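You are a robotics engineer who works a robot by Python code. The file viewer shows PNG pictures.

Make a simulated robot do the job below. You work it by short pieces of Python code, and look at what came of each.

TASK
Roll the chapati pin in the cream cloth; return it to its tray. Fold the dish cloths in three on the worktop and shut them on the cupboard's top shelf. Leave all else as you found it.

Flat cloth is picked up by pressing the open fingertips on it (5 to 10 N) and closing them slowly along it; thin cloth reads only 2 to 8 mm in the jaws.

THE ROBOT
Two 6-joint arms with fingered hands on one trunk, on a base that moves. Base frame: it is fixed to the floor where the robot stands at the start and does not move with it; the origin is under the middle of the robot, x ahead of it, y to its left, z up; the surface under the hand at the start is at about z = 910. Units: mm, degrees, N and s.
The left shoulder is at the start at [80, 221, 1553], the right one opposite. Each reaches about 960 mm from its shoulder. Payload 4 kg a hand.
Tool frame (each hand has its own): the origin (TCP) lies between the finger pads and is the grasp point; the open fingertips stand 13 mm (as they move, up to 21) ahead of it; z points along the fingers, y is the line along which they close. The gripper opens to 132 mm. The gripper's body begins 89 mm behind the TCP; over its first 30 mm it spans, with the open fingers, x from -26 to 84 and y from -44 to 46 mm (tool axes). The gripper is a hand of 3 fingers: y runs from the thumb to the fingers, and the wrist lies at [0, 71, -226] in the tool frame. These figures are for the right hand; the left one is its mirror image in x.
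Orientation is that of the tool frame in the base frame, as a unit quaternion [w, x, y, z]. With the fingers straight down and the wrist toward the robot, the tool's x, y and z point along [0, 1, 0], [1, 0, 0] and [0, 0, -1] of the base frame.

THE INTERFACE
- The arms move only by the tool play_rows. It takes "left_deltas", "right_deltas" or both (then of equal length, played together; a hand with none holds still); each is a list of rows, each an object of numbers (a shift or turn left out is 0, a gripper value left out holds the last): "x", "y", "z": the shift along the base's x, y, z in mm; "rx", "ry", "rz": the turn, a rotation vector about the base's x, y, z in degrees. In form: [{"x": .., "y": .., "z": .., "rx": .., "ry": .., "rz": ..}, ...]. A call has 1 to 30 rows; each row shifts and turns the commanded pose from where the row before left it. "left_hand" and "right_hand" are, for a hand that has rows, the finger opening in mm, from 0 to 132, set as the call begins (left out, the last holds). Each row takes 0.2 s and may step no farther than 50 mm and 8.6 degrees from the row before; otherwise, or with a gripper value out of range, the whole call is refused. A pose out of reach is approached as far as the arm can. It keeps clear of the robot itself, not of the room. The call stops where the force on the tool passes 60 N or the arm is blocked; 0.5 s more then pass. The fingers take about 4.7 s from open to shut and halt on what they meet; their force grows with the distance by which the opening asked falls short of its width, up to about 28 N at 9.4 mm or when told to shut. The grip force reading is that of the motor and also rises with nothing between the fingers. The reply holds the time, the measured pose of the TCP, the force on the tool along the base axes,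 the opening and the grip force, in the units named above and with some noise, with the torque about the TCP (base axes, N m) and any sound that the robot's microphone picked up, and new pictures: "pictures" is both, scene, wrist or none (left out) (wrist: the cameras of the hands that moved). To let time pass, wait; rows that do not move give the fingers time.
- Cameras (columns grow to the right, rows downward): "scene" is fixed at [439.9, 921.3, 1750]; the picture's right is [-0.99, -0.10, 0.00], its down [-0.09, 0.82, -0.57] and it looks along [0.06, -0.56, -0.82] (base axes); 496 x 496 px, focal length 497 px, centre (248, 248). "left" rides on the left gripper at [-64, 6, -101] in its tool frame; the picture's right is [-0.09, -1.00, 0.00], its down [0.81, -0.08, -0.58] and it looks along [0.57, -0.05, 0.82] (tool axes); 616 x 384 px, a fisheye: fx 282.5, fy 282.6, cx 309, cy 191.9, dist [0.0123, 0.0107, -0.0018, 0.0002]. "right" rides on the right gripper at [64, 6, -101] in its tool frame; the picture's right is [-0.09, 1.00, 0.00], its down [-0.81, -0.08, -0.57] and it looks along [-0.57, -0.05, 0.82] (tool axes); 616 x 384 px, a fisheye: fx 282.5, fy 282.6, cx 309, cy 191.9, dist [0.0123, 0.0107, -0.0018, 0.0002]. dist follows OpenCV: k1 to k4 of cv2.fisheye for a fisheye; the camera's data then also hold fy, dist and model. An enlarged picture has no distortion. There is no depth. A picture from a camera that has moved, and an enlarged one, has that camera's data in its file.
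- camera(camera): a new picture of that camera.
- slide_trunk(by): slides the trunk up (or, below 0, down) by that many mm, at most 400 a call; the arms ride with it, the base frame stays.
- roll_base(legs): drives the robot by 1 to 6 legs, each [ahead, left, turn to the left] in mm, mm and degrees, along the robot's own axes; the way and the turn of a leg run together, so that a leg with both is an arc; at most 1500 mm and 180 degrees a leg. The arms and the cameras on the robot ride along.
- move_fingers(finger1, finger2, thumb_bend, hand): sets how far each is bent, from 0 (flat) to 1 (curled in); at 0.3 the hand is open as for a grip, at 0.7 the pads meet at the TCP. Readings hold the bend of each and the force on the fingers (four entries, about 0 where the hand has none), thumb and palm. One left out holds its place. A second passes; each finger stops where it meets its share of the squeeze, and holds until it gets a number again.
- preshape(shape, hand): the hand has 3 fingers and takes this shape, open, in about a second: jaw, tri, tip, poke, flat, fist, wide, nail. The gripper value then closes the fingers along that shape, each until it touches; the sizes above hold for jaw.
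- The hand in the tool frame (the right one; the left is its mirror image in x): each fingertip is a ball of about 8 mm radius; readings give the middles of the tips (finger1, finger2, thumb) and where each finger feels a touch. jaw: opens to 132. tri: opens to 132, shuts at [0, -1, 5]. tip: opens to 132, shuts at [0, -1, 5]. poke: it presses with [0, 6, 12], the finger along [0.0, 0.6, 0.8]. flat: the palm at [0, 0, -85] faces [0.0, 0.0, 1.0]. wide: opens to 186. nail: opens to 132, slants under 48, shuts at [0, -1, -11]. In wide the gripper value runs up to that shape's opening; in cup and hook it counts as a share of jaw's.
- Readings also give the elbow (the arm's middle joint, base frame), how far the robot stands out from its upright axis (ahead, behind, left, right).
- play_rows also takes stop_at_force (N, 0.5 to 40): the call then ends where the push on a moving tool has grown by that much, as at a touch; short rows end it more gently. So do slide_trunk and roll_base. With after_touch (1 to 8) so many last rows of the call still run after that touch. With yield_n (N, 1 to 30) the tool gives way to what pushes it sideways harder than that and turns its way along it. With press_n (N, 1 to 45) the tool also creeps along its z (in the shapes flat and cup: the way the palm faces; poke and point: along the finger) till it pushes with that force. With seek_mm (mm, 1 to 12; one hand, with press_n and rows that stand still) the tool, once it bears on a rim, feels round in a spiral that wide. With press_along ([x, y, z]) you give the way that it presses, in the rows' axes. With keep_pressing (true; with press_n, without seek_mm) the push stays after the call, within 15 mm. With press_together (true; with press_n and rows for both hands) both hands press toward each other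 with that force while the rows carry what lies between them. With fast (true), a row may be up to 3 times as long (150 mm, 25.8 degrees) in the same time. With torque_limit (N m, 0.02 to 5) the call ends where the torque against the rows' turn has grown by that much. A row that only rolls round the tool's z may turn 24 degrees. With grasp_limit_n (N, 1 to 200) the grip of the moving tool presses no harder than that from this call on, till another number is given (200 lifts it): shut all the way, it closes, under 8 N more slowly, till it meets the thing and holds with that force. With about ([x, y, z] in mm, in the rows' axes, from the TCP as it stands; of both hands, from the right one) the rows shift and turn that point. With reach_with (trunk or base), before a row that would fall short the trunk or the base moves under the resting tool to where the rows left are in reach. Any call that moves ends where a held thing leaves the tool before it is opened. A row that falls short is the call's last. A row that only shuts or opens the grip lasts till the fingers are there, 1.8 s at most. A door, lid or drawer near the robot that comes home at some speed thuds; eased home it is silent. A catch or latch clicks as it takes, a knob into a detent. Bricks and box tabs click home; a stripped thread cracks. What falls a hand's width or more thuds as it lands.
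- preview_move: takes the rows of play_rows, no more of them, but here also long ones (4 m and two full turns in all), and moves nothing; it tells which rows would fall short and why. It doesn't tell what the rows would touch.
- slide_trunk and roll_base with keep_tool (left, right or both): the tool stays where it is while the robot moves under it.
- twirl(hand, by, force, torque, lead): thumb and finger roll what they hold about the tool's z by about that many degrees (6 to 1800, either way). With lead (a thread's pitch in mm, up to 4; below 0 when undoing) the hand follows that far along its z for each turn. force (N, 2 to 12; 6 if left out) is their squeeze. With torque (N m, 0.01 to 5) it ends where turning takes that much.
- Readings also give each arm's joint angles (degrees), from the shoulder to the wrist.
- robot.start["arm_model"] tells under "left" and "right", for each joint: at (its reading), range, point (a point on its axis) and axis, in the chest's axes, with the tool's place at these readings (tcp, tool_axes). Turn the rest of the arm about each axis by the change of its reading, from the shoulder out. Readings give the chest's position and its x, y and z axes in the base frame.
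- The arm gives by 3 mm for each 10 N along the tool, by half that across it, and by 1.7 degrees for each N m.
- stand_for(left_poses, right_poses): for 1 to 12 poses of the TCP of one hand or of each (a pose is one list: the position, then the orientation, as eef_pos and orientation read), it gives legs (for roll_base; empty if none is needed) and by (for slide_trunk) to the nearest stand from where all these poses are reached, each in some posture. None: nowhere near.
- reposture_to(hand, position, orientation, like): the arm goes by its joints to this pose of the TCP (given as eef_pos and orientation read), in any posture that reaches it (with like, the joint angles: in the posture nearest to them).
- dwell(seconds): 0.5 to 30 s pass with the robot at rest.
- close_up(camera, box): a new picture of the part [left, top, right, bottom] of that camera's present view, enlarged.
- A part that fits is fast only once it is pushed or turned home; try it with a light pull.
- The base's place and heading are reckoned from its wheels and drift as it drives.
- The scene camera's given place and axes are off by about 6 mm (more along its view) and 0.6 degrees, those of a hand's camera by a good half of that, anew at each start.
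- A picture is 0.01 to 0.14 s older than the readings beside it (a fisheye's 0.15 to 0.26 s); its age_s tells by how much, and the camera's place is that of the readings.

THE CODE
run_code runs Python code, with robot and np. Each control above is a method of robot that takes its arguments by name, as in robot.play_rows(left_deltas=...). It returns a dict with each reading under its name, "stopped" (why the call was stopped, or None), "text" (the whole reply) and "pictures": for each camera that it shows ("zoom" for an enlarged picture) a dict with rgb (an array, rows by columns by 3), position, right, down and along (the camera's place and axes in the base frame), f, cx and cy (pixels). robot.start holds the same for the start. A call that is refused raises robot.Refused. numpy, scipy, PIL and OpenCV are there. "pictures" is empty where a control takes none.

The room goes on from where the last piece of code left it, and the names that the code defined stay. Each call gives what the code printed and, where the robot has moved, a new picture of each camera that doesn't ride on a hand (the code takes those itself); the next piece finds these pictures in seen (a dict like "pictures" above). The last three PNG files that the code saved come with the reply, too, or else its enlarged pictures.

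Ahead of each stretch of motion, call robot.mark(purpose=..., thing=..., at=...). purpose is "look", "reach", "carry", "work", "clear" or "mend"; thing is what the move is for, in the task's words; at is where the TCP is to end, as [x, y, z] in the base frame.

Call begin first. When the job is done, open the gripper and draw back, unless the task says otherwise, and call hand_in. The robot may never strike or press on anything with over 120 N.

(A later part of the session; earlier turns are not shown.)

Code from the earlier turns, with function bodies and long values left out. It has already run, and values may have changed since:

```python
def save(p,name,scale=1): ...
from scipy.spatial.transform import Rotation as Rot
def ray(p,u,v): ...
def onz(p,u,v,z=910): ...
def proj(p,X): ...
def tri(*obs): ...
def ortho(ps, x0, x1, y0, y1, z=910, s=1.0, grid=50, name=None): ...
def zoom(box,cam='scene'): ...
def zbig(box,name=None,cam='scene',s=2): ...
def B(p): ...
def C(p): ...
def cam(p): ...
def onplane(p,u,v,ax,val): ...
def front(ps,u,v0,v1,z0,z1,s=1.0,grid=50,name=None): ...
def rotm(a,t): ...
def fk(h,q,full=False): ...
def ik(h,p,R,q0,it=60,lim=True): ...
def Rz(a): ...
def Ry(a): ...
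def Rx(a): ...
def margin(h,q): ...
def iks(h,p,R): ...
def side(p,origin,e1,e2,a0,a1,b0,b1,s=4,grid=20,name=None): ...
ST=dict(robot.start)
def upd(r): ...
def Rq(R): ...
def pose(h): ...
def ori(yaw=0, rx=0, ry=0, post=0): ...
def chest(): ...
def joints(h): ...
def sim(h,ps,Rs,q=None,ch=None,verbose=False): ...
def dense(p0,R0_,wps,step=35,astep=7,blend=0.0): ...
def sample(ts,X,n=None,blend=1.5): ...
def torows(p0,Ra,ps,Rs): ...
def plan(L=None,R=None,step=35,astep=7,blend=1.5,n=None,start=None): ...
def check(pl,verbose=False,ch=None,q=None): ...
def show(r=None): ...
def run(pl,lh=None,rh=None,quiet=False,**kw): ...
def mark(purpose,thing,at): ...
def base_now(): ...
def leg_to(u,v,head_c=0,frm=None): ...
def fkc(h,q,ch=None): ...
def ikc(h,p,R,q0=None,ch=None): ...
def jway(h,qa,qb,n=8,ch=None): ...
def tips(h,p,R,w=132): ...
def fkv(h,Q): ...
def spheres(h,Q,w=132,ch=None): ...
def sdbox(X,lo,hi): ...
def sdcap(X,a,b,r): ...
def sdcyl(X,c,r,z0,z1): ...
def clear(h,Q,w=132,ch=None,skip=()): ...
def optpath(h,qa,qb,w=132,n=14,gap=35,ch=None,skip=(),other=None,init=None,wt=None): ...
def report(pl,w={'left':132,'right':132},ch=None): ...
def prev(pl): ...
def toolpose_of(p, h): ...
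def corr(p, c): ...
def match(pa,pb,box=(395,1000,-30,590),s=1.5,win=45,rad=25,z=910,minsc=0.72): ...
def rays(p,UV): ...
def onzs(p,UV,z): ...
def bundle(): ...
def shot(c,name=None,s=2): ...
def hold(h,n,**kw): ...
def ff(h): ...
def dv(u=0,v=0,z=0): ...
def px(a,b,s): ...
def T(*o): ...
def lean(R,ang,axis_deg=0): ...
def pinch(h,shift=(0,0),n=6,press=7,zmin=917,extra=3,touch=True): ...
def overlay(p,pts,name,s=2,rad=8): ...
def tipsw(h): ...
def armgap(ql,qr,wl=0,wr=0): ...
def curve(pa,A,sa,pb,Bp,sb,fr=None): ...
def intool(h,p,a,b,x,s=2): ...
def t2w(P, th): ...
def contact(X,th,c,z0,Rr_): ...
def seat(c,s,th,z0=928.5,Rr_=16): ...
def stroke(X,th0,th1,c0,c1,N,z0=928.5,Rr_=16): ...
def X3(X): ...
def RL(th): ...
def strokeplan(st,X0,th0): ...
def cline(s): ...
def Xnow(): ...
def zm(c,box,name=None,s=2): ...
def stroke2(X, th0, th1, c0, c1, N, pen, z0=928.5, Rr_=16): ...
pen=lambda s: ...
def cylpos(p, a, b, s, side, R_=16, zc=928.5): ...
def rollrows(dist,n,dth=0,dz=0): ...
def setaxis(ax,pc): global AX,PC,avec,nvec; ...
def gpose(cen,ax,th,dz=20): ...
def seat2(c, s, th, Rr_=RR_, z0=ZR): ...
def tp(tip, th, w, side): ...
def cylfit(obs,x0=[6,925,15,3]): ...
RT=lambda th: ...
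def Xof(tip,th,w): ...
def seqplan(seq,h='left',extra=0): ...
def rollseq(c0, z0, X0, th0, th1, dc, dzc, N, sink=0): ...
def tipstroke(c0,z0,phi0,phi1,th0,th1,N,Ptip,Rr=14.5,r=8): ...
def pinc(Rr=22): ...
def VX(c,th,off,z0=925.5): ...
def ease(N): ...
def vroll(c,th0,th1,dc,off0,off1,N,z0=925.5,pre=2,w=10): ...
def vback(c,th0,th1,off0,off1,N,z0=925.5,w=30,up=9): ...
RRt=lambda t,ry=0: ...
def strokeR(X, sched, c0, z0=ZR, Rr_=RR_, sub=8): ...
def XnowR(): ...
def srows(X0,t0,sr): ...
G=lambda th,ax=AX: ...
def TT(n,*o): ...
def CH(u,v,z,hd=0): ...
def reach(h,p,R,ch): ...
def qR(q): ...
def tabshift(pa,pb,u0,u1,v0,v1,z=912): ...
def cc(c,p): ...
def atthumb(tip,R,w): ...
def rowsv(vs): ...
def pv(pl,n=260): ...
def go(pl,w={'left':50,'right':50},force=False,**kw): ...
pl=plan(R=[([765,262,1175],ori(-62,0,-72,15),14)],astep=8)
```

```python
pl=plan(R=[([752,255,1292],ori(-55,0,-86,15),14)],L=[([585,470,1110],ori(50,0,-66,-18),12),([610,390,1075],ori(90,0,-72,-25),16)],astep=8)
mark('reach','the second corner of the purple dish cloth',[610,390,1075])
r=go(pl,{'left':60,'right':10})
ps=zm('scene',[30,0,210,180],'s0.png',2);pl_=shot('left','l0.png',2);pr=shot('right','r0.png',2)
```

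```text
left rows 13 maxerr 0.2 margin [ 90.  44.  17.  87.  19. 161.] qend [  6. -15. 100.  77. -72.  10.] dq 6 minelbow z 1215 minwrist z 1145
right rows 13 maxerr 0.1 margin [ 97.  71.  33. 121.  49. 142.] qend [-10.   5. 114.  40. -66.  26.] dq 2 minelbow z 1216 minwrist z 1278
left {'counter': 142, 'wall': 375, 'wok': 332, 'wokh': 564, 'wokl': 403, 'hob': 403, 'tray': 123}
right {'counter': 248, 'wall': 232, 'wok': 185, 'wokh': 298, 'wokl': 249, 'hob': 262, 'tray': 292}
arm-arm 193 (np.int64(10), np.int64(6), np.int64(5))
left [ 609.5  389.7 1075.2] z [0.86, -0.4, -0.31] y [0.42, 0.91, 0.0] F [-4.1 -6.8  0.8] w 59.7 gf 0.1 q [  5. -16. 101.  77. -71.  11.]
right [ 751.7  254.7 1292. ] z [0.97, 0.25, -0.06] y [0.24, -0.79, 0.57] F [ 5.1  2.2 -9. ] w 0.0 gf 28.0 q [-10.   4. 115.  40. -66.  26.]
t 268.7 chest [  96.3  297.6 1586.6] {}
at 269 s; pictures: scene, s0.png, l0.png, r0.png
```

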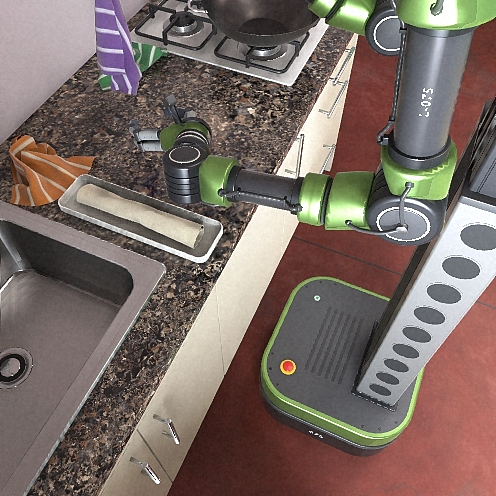

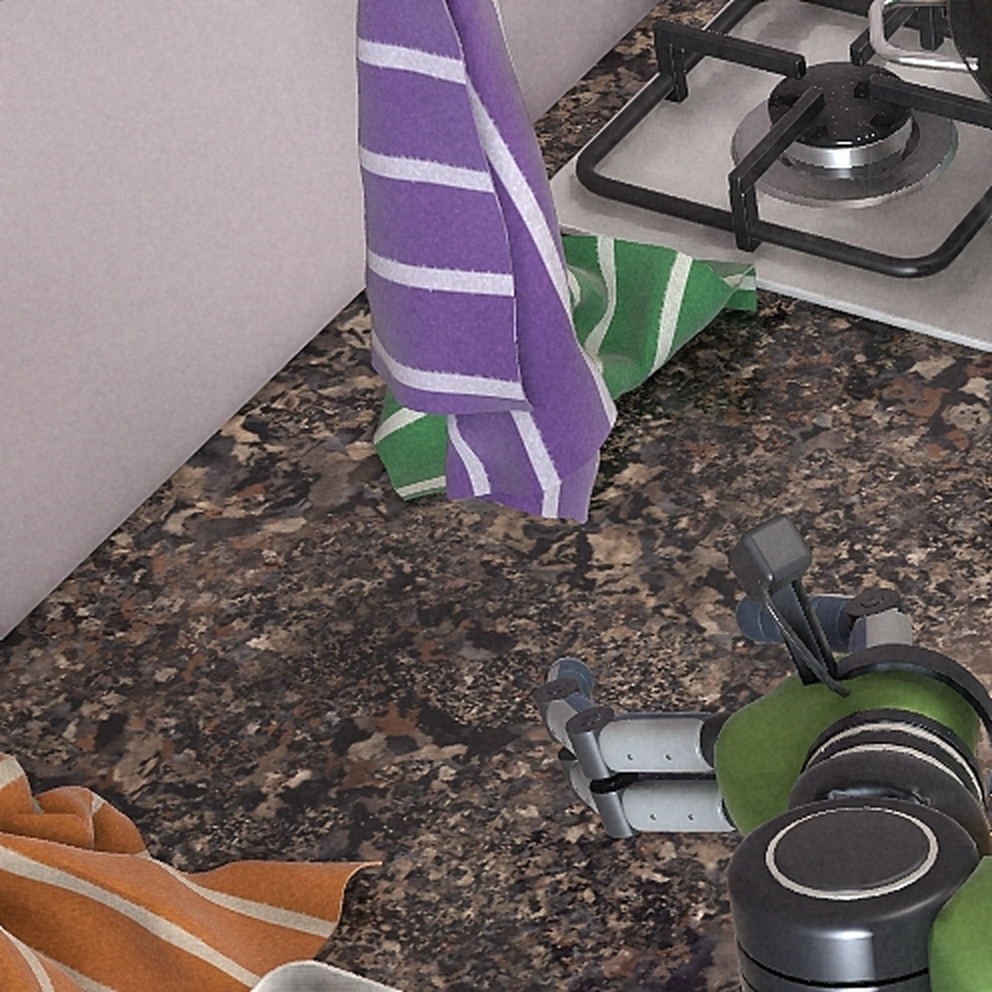

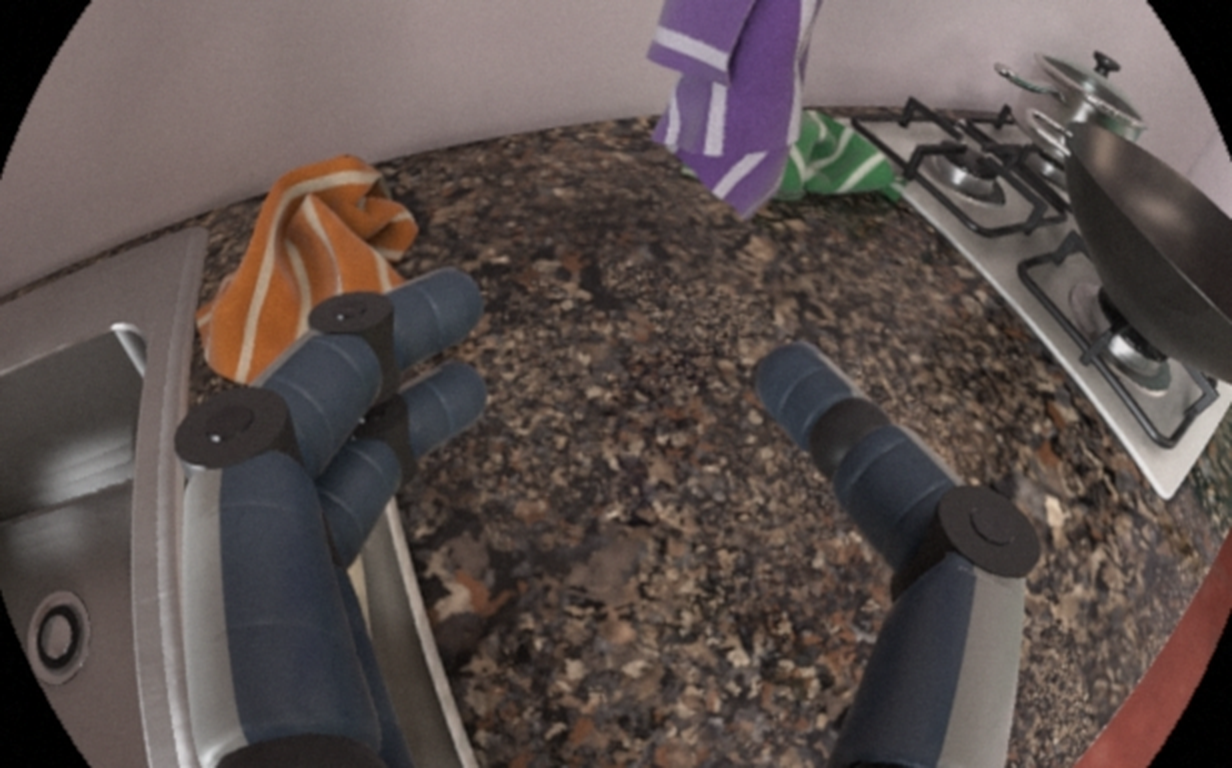

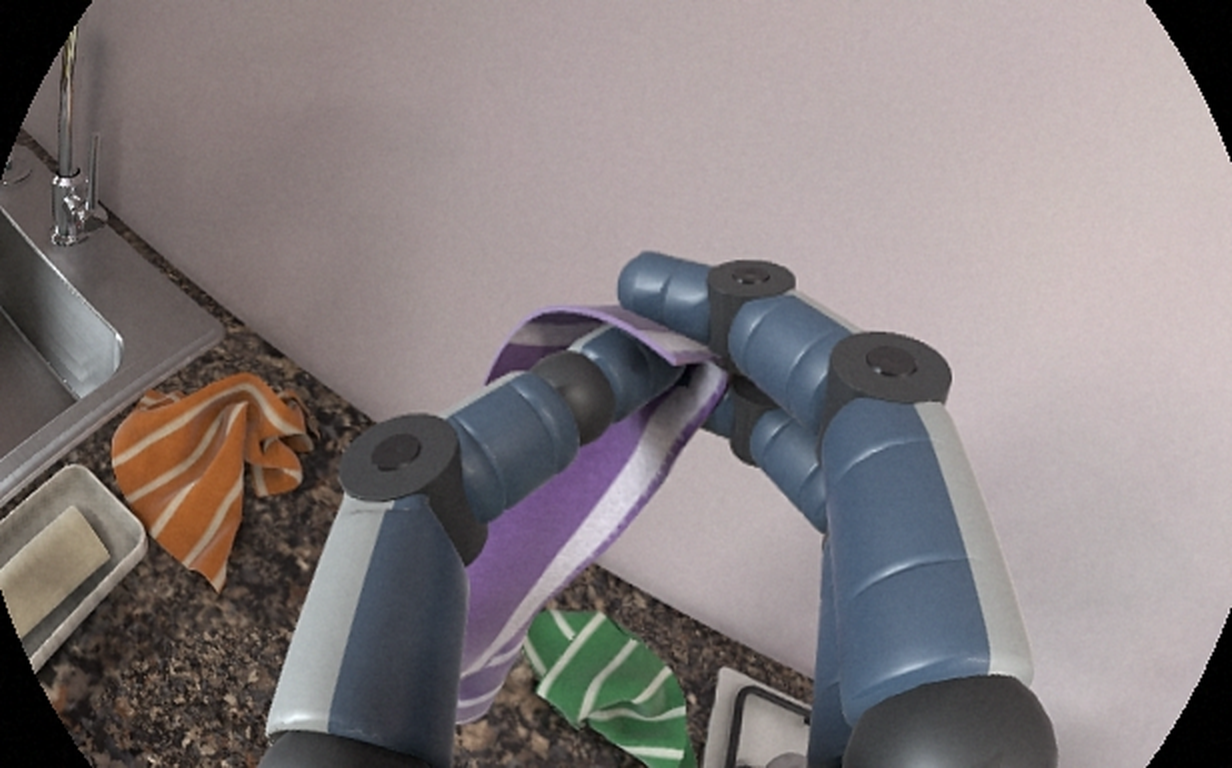

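```python
z1=zm('left',[310,0,430,115],'z1.png',1.6);z2=zm('scene',[85,35,155,105],'z2.png',2);z3=zm('right',[190,260,310,384],'z3.png',1.6)
```

```text
at 269 s; pictures: z1.png, z2.png, z3.png
```

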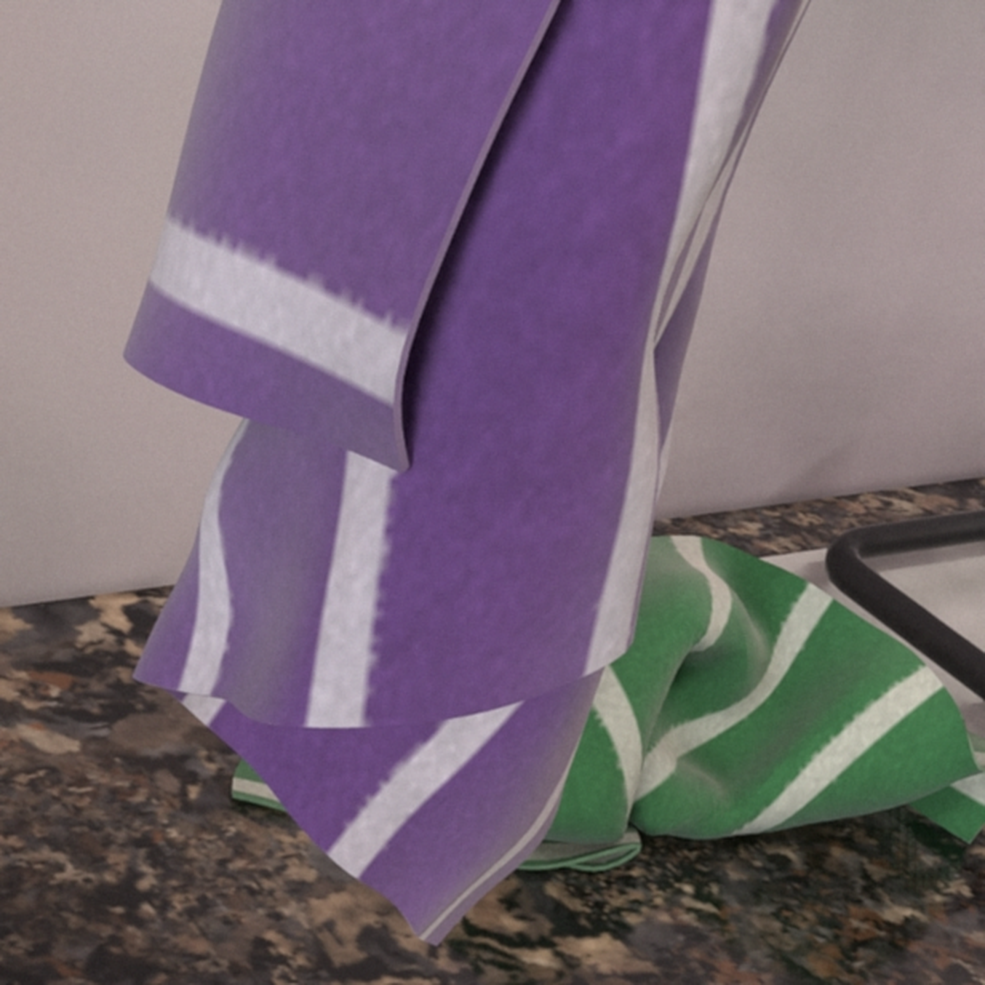

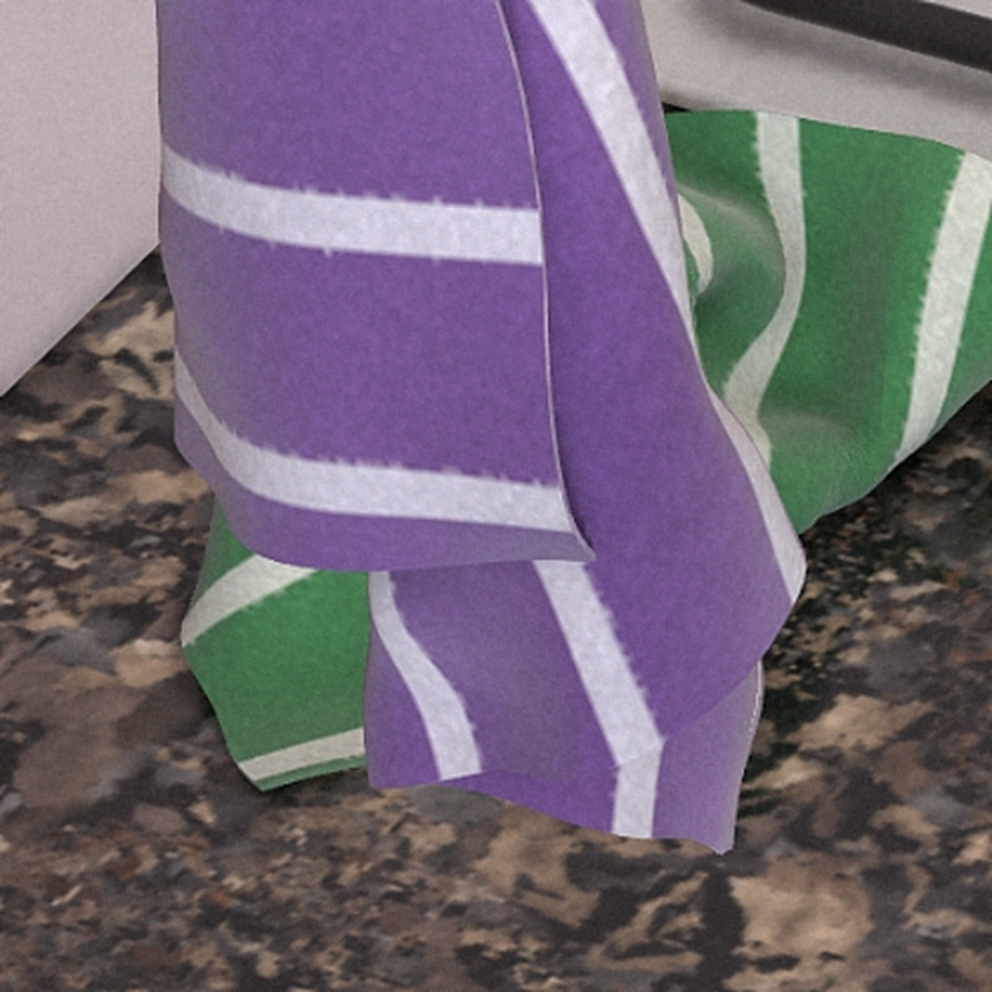

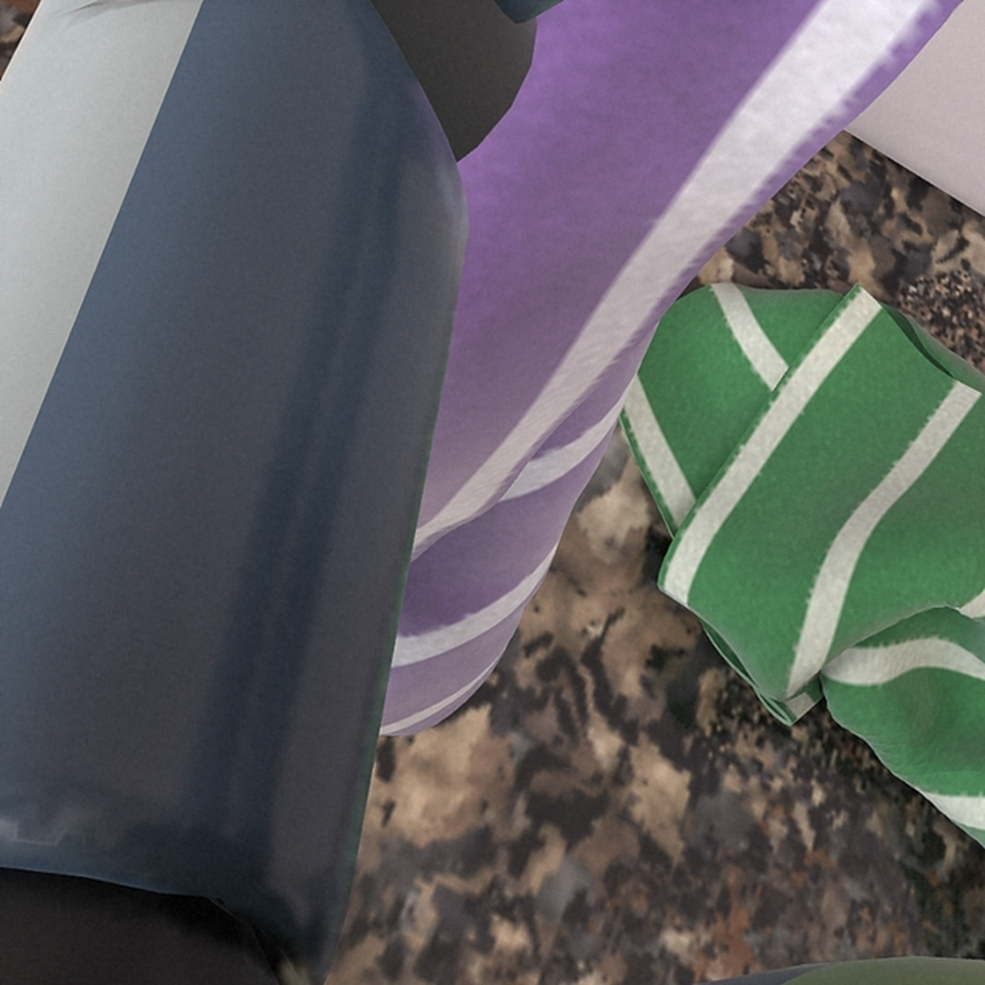

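```python
D_=TT('D',(z1,408,470,1.6),(z2,594,560,2));TT('s7 top',(z1,408,333,1.6),(z2,562,488,2));TT('s7 bot',(z1,397,405,1.6),(z2,573,532,2))
curve(z1,[(330,445),(250,418),(180,390),(125,355)],1.6,z2,[(594,560),(500,561),(400,569),(330,571),(260,556),(225,510),(175,440)],2)
print('inner');TT('a',(z1,335,728,1.6),(z2,640,752,2));TT('b',(z1,198,693,1.6),(z2,460,775,2));TT('c',(z1,133,678,1.6),(z2,371,787,2));TT('d',(z1,607,664,1.6),(z2,797,593,2));TT('low',(z1,435,946,1.6),(z2,724,854,2))
curve(z1,[(368,480),(358,580)],1.6,z2,[(560,565),(590,640),(625,715),(640,752)],2)
curve(z1,[(440,250),(490,140),(545,20)],1.6,z2,[(562,488),(548,380),(542,240),(525,110),(500,5)],2)
```

```text
D [ 731.4  286.1 1077.6] [0.2 0.2]
s7 top [ 730.   291.6 1093.8] [0.2 0.2]
s7 bot [ 730.2  290.8 1085.9] [0.1 0.1]
(330, 445) [ 744.7  289.1 1075.3] 0.0 
(250, 418) [ 756.2  294.7 1074.4] 0.0 
(180, 390) [ 766.5  300.  1074.1] 0.0 
(125, 355) [ 780.4  301.6 1073.2] 0.0 
inner
a [ 728.5  289.3 1045.6] [0.3 0.3]
b [ 763.1  291.1 1031.8] [0. 0.]
c [ 779.3  293.7 1026. ] [0.1 0.1]
d [ 719.   254.7 1054.9] [0.6 0.6]
low [775.4 216.5 959.7] [0.4 0.4]
(368, 480) [ 736.3  288.  1074.5] 0.0 
(358, 580) [ 735.4  286.5 1062.1] 0.0 
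(440, 250) [ 730.4  289.8 1101.8] 0.0 
(490, 140) [ 732.5  285.1 1111.3] 0.0 
(545, 20) [ 732.8  281.7 1121.5] 0.0
at 269 s; pictures: none, as the robot has not moved
```

```python
Rl=ori(90,0,-80,-22);w=60
pl=plan(L=[(atthumb([700,325,1054],Rl,w),Rl,28),(atthumb([748,308,1054],Rl,w),Rl,20),(atthumb([751,260,1056],Rl,w),Rl,12)])
mark('reach','the second corner of the purple dish cloth',pl['left']['ps'][-1])
r=go(pl,{'left':60,'right':10});print(tipsw('left'))
z2=zm('scene',[75,20,175,120],'z2.png',2);pl_=shot('left','l0.png',2)
```

```text
left rows 12 maxerr 0.2 margin [ 97.  52.  49.  72.  45. 162.] qend [-10.   9.  66.  92. -52.  -7.] dq 6 minelbow z 1210 minwrist z 1094
left {'counter': 111, 'wall': 226, 'wok': 261, 'wokh': 521, 'wokl': 277, 'hob': 309, 'tray': 86}
arm-arm 123 (np.int64(11), np.int64(6), np.int64(4))
left [ 762.5  297.4 1056.1] z [0.91, -0.37, -0.17] y [0.38, 0.93, -0.0] F [-4.  -7.   0.4] w 59.7 gf 0.0 q [-10.   8.  66.  92. -52.  -7.]
right [ 751.7  255.  1291.4] z [0.97, 0.25, -0.06] y [0.24, -0.79, 0.57] F [ 4.4  2.5 -8.5] w 0.0 gf 28.3 q [-10.   4. 115.  40. -66.  26.]
t 271.8 chest [  97.4  297.2 1586.6] {}
[[ 783.6  329.6 1067.1]
 [ 779.4  332.1 1043.1]
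 [ 750.7  259.1 1055.9]]
at 273 s; pictures: scene, z2.png, l0.png
```

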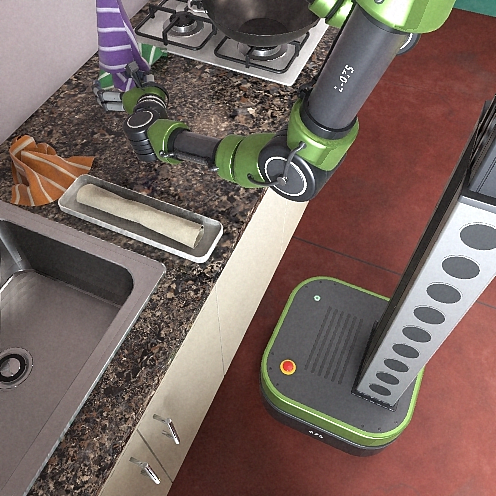

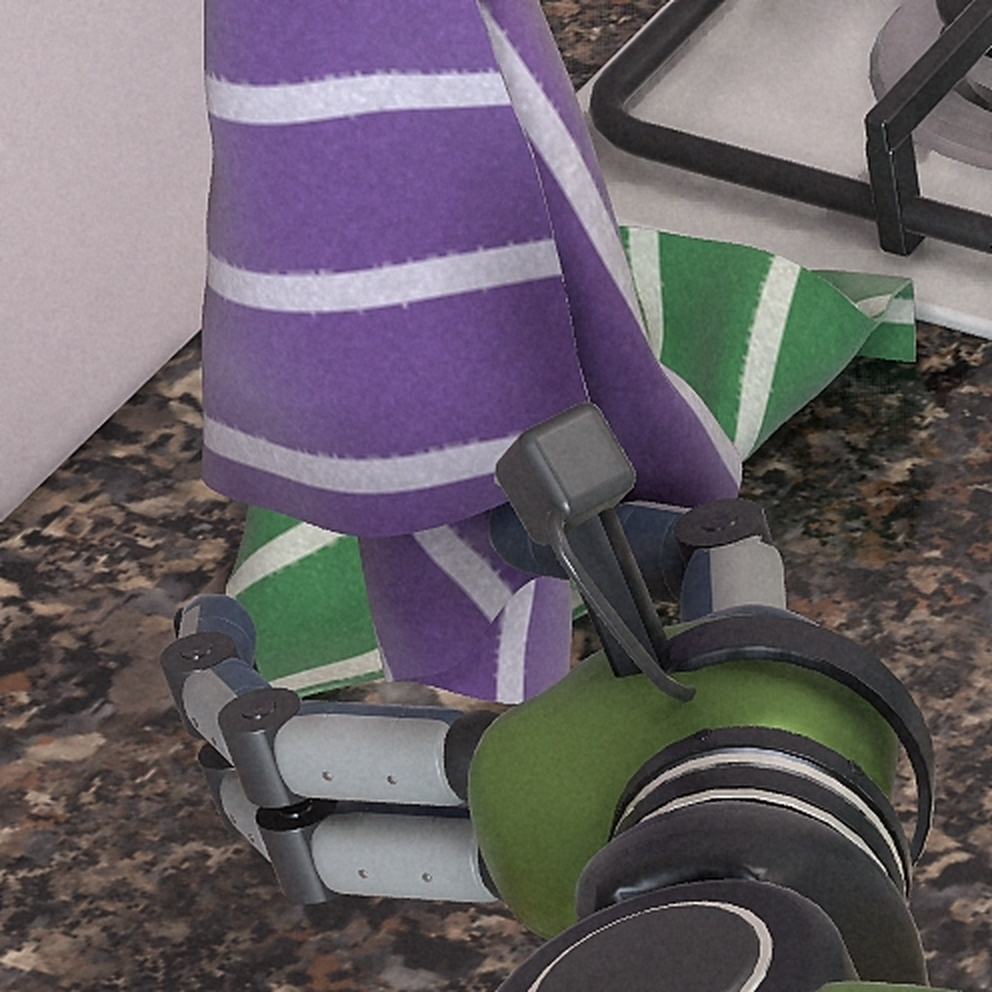

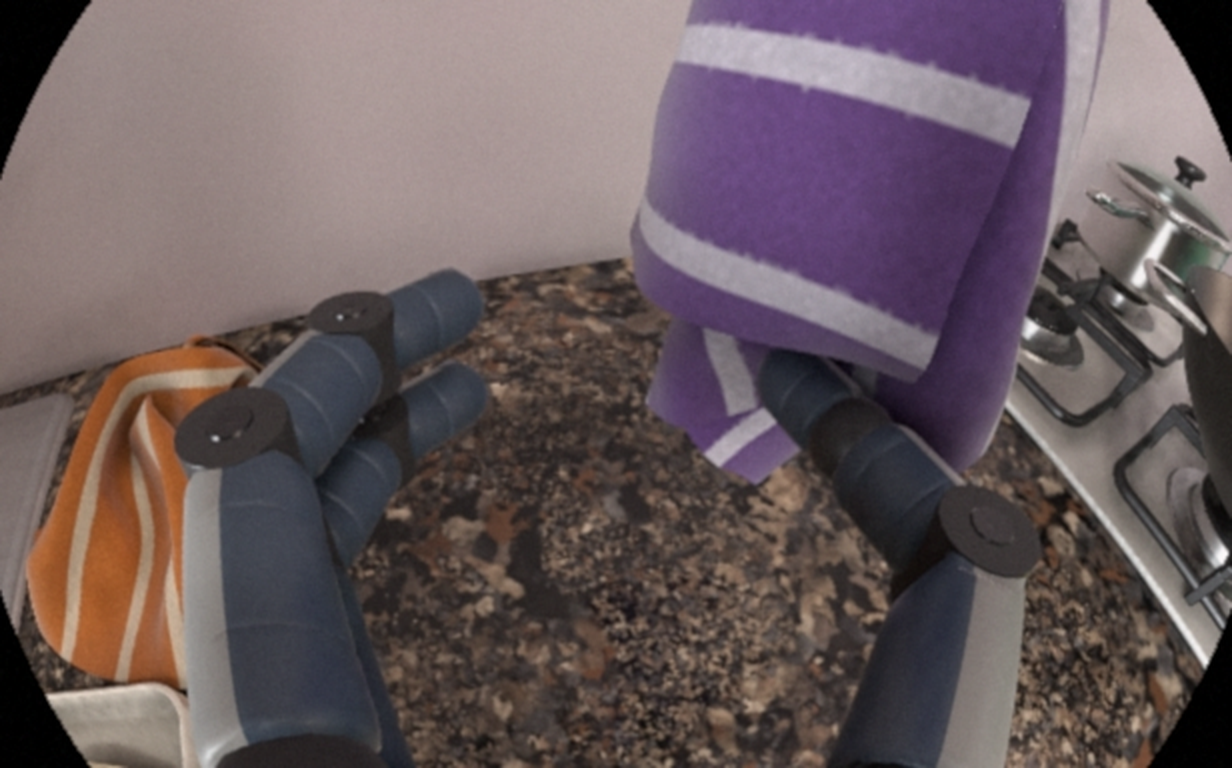

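```python
TT('s6',(pl_,1022,123,2),(z2,557,257,2))
curve(pl_,[(840,360),(780,345),(720,328),(670,310),(635,270)],2,z2,[(600,500),(495,505),(440,527),(380,537),(320,527),(260,508),(205,485)],2)
o,d=ray(pl_,*px(918,382,2))
for z in(1072,1076,1080): print(o+d*(z-o[2])/d[2])
```

```text
s6 [ 729.5  254.6 1126.8] [0.2 0.2]
(840, 360) [825.2 142.2 965.5] 0.0 
(780, 345) [ 741.4  276.8 1077.4] 0.0 
(720, 328) [ 763.   273.8 1063.1] 0.0 
(670, 310) [ 766.1  285.6 1068. ] 0.0 
(635, 270) [ 789.9  282.8 1062. ] 0.0 
[ 728.8  247.4 1072. ]
[ 726.2  252.8 1076. ]
[ 723.6  258.1 1080. ]
at 273 s; pictures: none, as the robot has not moved
```

```python
Rl=ori(62,0,-98,-14);w=60
pl=plan(L=[(atthumb([750,258,1062],ori(78,0,-88,-18),w),ori(78,0,-88,-18),8),(atthumb([749,259,1082],Rl,w),Rl,7)],astep=6)
r=go(pl,{'left':60,'right':10});print(tipsw('left'))
z2=zm('scene',[75,20,175,120],'z2.png',2);pl_=shot('left','l0.png',2)
```

```text
left rows 9 maxerr 0.2 margin [ 91.  70.  64.  72.  63. 138.] qend [-16.   4.  73.  90. -33. -34.] dq 5 minelbow z 1215 minwrist z 1094
left {'counter': 111, 'wall': 226, 'wok': 253, 'wokh': 508, 'wokl': 275, 'hob': 308, 'tray': 89}
arm-arm 105 (np.int64(8), np.int64(6), np.int64(5))
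left [ 750.4  293.7 1100.3] z [0.96, -0.24, 0.14] y [0.15, 0.87, 0.47] F [-2.8 -7.1 -1.6] w 59.8 gf 0.1 q [-16.   3.  74.  90. -32. -34.]
right [ 751.7  255.1 1291.4] z [0.97, 0.25, -0.06] y [0.24, -0.79, 0.57] F [ 4.8  2.4 -8.8] w 0.0 gf 28.0 q [-10.   4. 115.  40. -66.  26.]
t 276.0 chest [  97.2  297.3 1586.6] {}
[[ 758.2  320.1 1129.4]
 [ 763.5  331.4 1108.3]
 [ 747.6  258.  1082.4]]
at 276 s; pictures: scene, z2.png, l0.png
```

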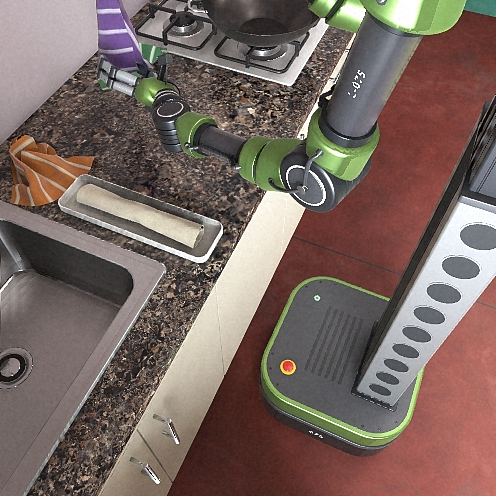

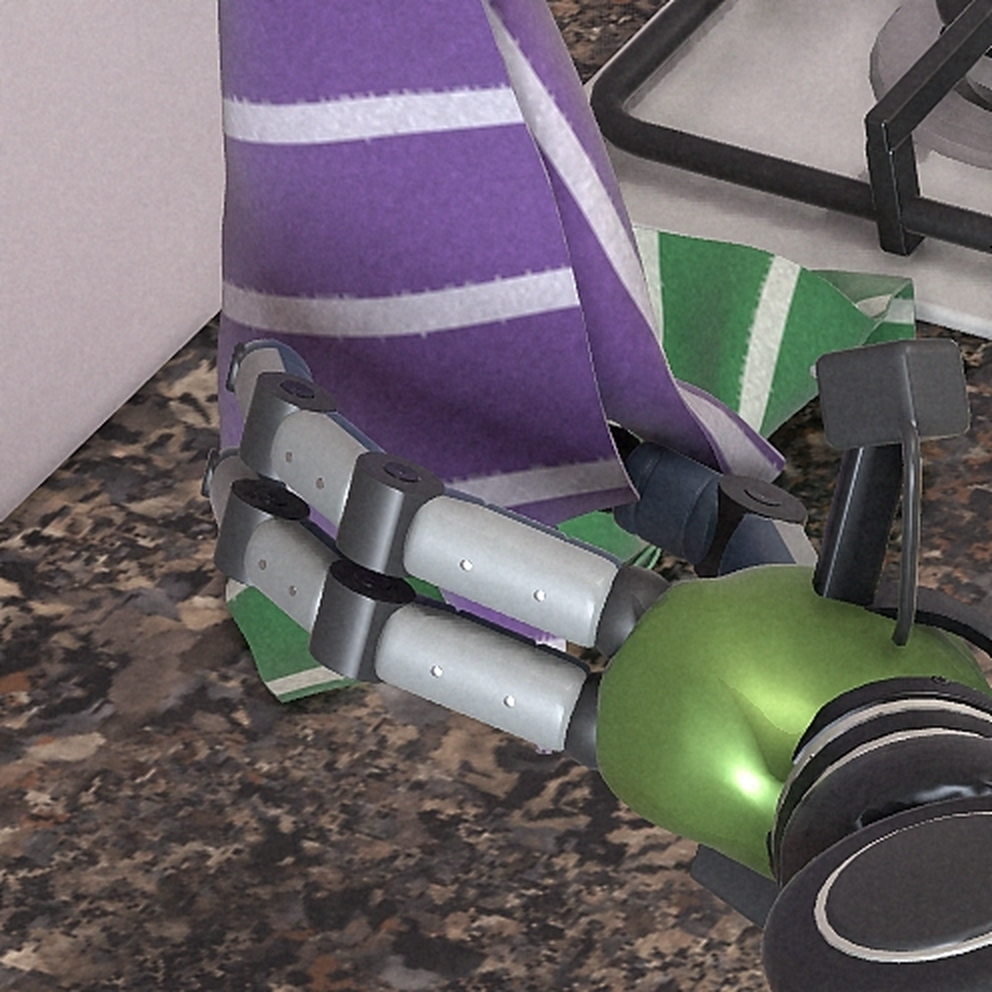

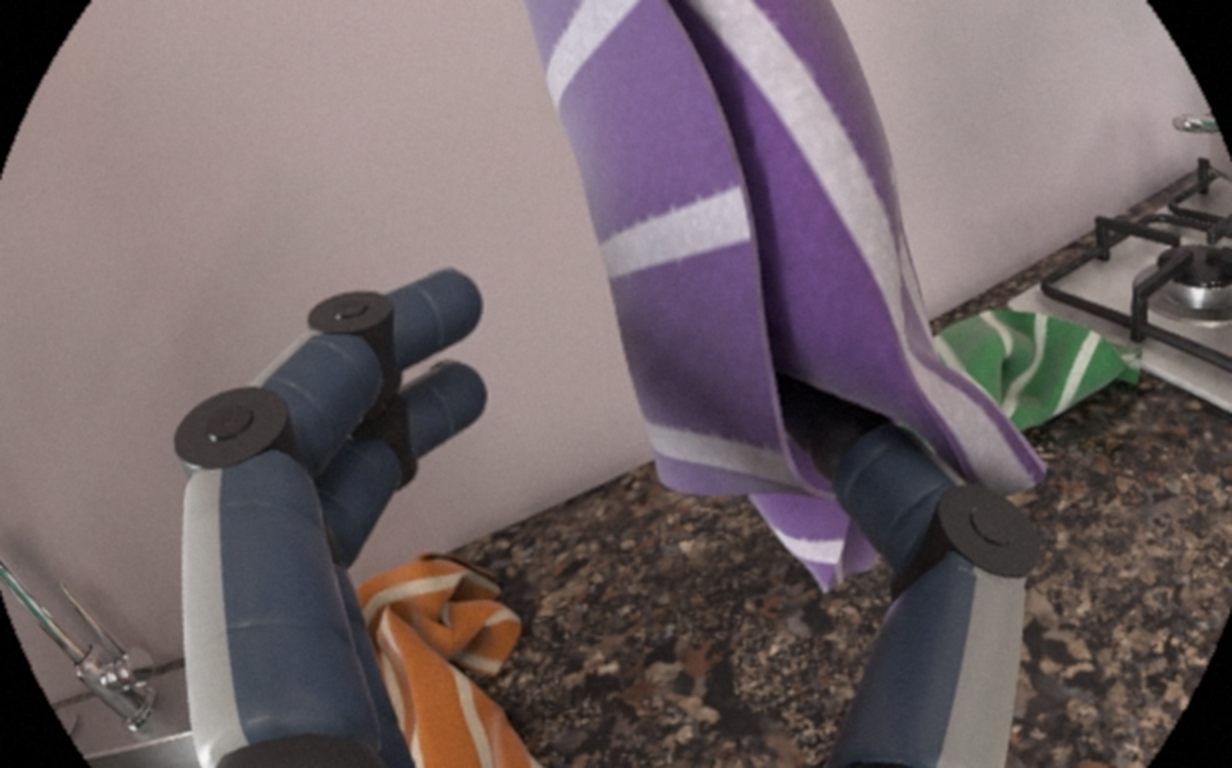

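```python
p0,R_=pose('left')
r=upd(robot.play_rows(left_deltas=rowsv([np.array([0,0,-0.6])]*10+[np.zeros(3)]*3),left_hand=0,grasp_limit_n=200));show(r);ff('left')
z2=zm('scene',[65,10,185,130],'z2.png',2);pl_=shot('left','l0.png',2)
```

```text
left [ 750.8  294.3 1093.8] z [0.96, -0.24, 0.14] y [0.15, 0.87, 0.47] F [-2.9 -7.7  0.5] w 0.0 gf 28.3 q [-16.   4.  72.  92. -32. -36.]
right [ 751.5  255.1 1291.1] z [0.97, 0.25, -0.07] y [0.24, -0.78, 0.57] F [  4.6   2.3 -10.3] w 0.0 gf 27.9 q [-10.   4. 115.  40. -66.  26.]
t 281.3 chest [  97.2  297.3 1586.6] {}
left ff [0.1, 0.0, 0.1, 0.0, 0.0, 0.0] tips [[-11.6, 4.3, 5.7], [12.6, 4.7, 5.9], [0.4, -7.9, 3.8]] bend [0.71, 0.71, 0.71]
at 281 s; pictures: scene, z2.png, l0.png
```

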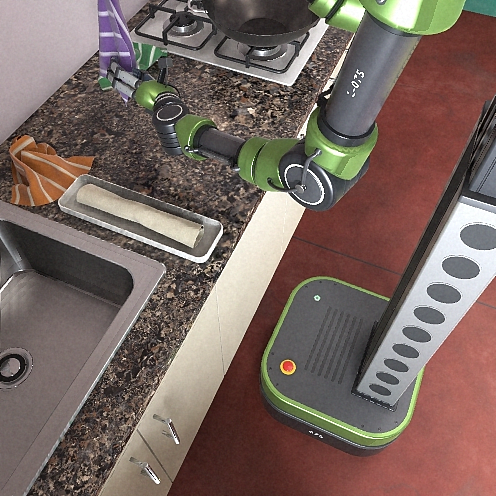

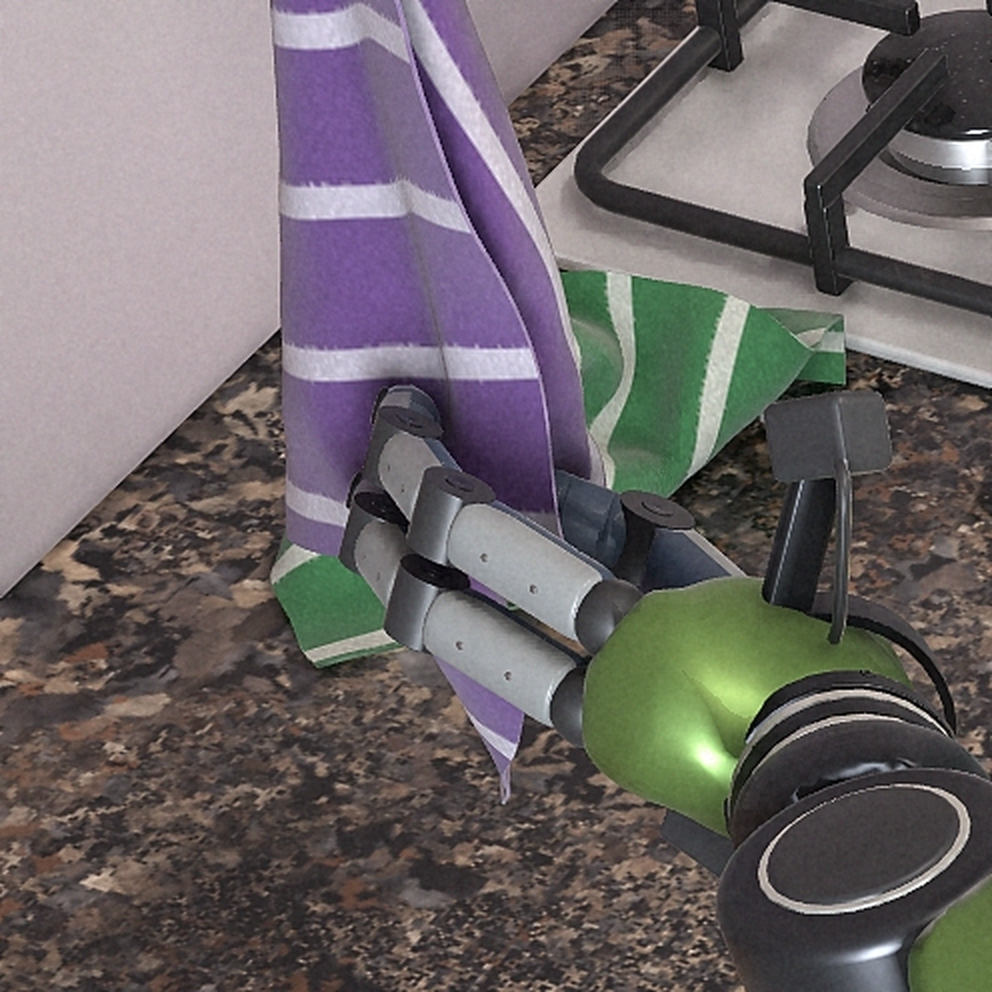

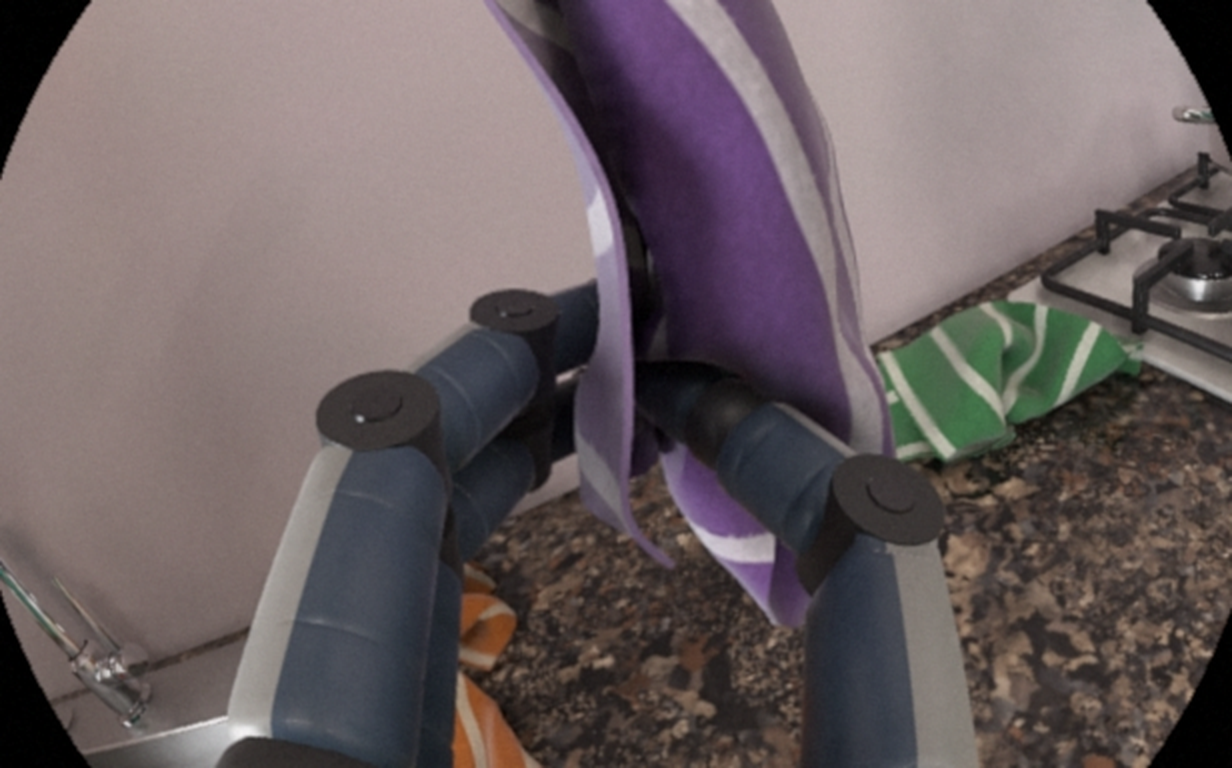

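```python
pR,RR0=pose('right');pL,RL0=pose('left')
def pairpath(mid0,mid1,dirs,dist,Rl,Rr,n):
    pass
mid0=(pR+pL)/2;d0=(pL-pR);D0=np.linalg.norm(d0);a0=np.degrees(np.arctan2(-d0[2],d0[1]));print(D0,a0)
mid1=np.array([715,300,1172.]);a1=5
RlE=ori(12,0,-68,-8);RrE=ori(-12,0,-68,8)
WL=[];WR=[]
for t in np.linspace(0,1,9)[1:]:
    a=np.radians(a0+(a1-a0)*t);D=D0+(203-D0)*t-14*np.sin(np.pi*t);m=mid0+(mid1-mid0)*t;dd=np.array([0,np.cos(a),-np.sin(a)])*D/2
    WL.append((m+dd,Rot.from_rotvec(Rot.from_matrix(RlE@RL0.T).as_rotvec()*t).as_matrix()@RL0,16))
    WR.append((m-dd,Rot.from_rotvec(Rot.from_matrix(RrE@RR0.T).as_rotvec()*t).as_matrix()@RR0,16))
def pairplan(WL,WR,n,ease_=True):
    # both hands pass their waypoints in step
    out={}
    w=np.array([0.4,0.8]+[1]*(n-4)+[0.8,0.4]) if n>=5 else np.ones(n);s=np.cumsum(w/w.sum())
    for h,W in(('left',WL),('right',WR)):
        p0,R0_=pose(h);P=np.array([p0]+[a[0] for a in W]);Rs=Rot.from_matrix(np.array([R0_]+[a[1] for a in W]))
        tt=np.linspace(0,1,len(P));from scipy.interpolate import CubicSpline;from scipy.spatial.transform import Slerp
        ps=CubicSpline(tt,P)(s) if len(P)>2 else P[0]+(P[1]-P[0])*s[:,None];RRs=Slerp(tt,Rs)(np.minimum(s,1)).as_matrix()
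        out[h]=dict(ps=ps,Rs=RRs,rows=torows(p0,R0_,ps,RRs))
    return out
pl=pairplan(WL,WR,13)
print(np.round(np.linalg.norm(pl['left']['ps']-pl['right']['ps'],axis=1)))
mark('work','spread the purple dish cloth',WL[-1][0])
r=go(pl,{'left':0,'right':0})
ps=zm('scene',[30,0,230,200],'s0.png',2);pl_=shot('left','l0.png',2);pr=shot('right','r0.png',2)
```

```text
201.1554125545718 78.76620217335855
[200. 197. 194. 191. 189. 188. 188. 189. 192. 195. 198. 201. 203.]
left rows 13 maxerr 0.1 margin [ 92.  64.  34.  77.  31. 140.] qend [-12.   0. 113.   6. -84.  12.] dq 12 minelbow z 1211 minwrist z 1101
right rows 13 maxerr 0.1 margin [ 94.  68.  30. 125.  28. 146.] qend [-13.   2. 114.   5. -87.  13.] dq 4 minelbow z 1213 minwrist z 1330
left {'counter': 119, 'wall': 250, 'wok': 271, 'wokh': 514, 'wokl': 304, 'hob': 334, 'tray': 100}
right {'counter': 248, 'wall': 250, 'wok': 192, 'wokh': 298, 'wokl': 236, 'hob': 284, 'tray': 342}
arm-arm 63 (np.int64(12), np.int64(6), np.int64(6))
left [ 714.7  400.9 1164. ] z [0.92, -0.13, -0.37] y [0.39, 0.15, 0.91] F [-1.4 -9.  -2. ] w 0.0 gf 28.3 q [-12.   0. 114.   6. -84.  12.]
right [ 714.9  200.1 1181.1] z [0.92, 0.13, -0.38] y [0.4, -0.15, 0.91] F [ 2.1  5.5 -5.4] w 0.0 gf 27.8 q [-13.   1. 115.   5. -88.  13.]
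t 284.4 chest [  97.   297.4 1586.6] {}
at 285 s; pictures: scene, s0.png, l0.png, r0.png
```

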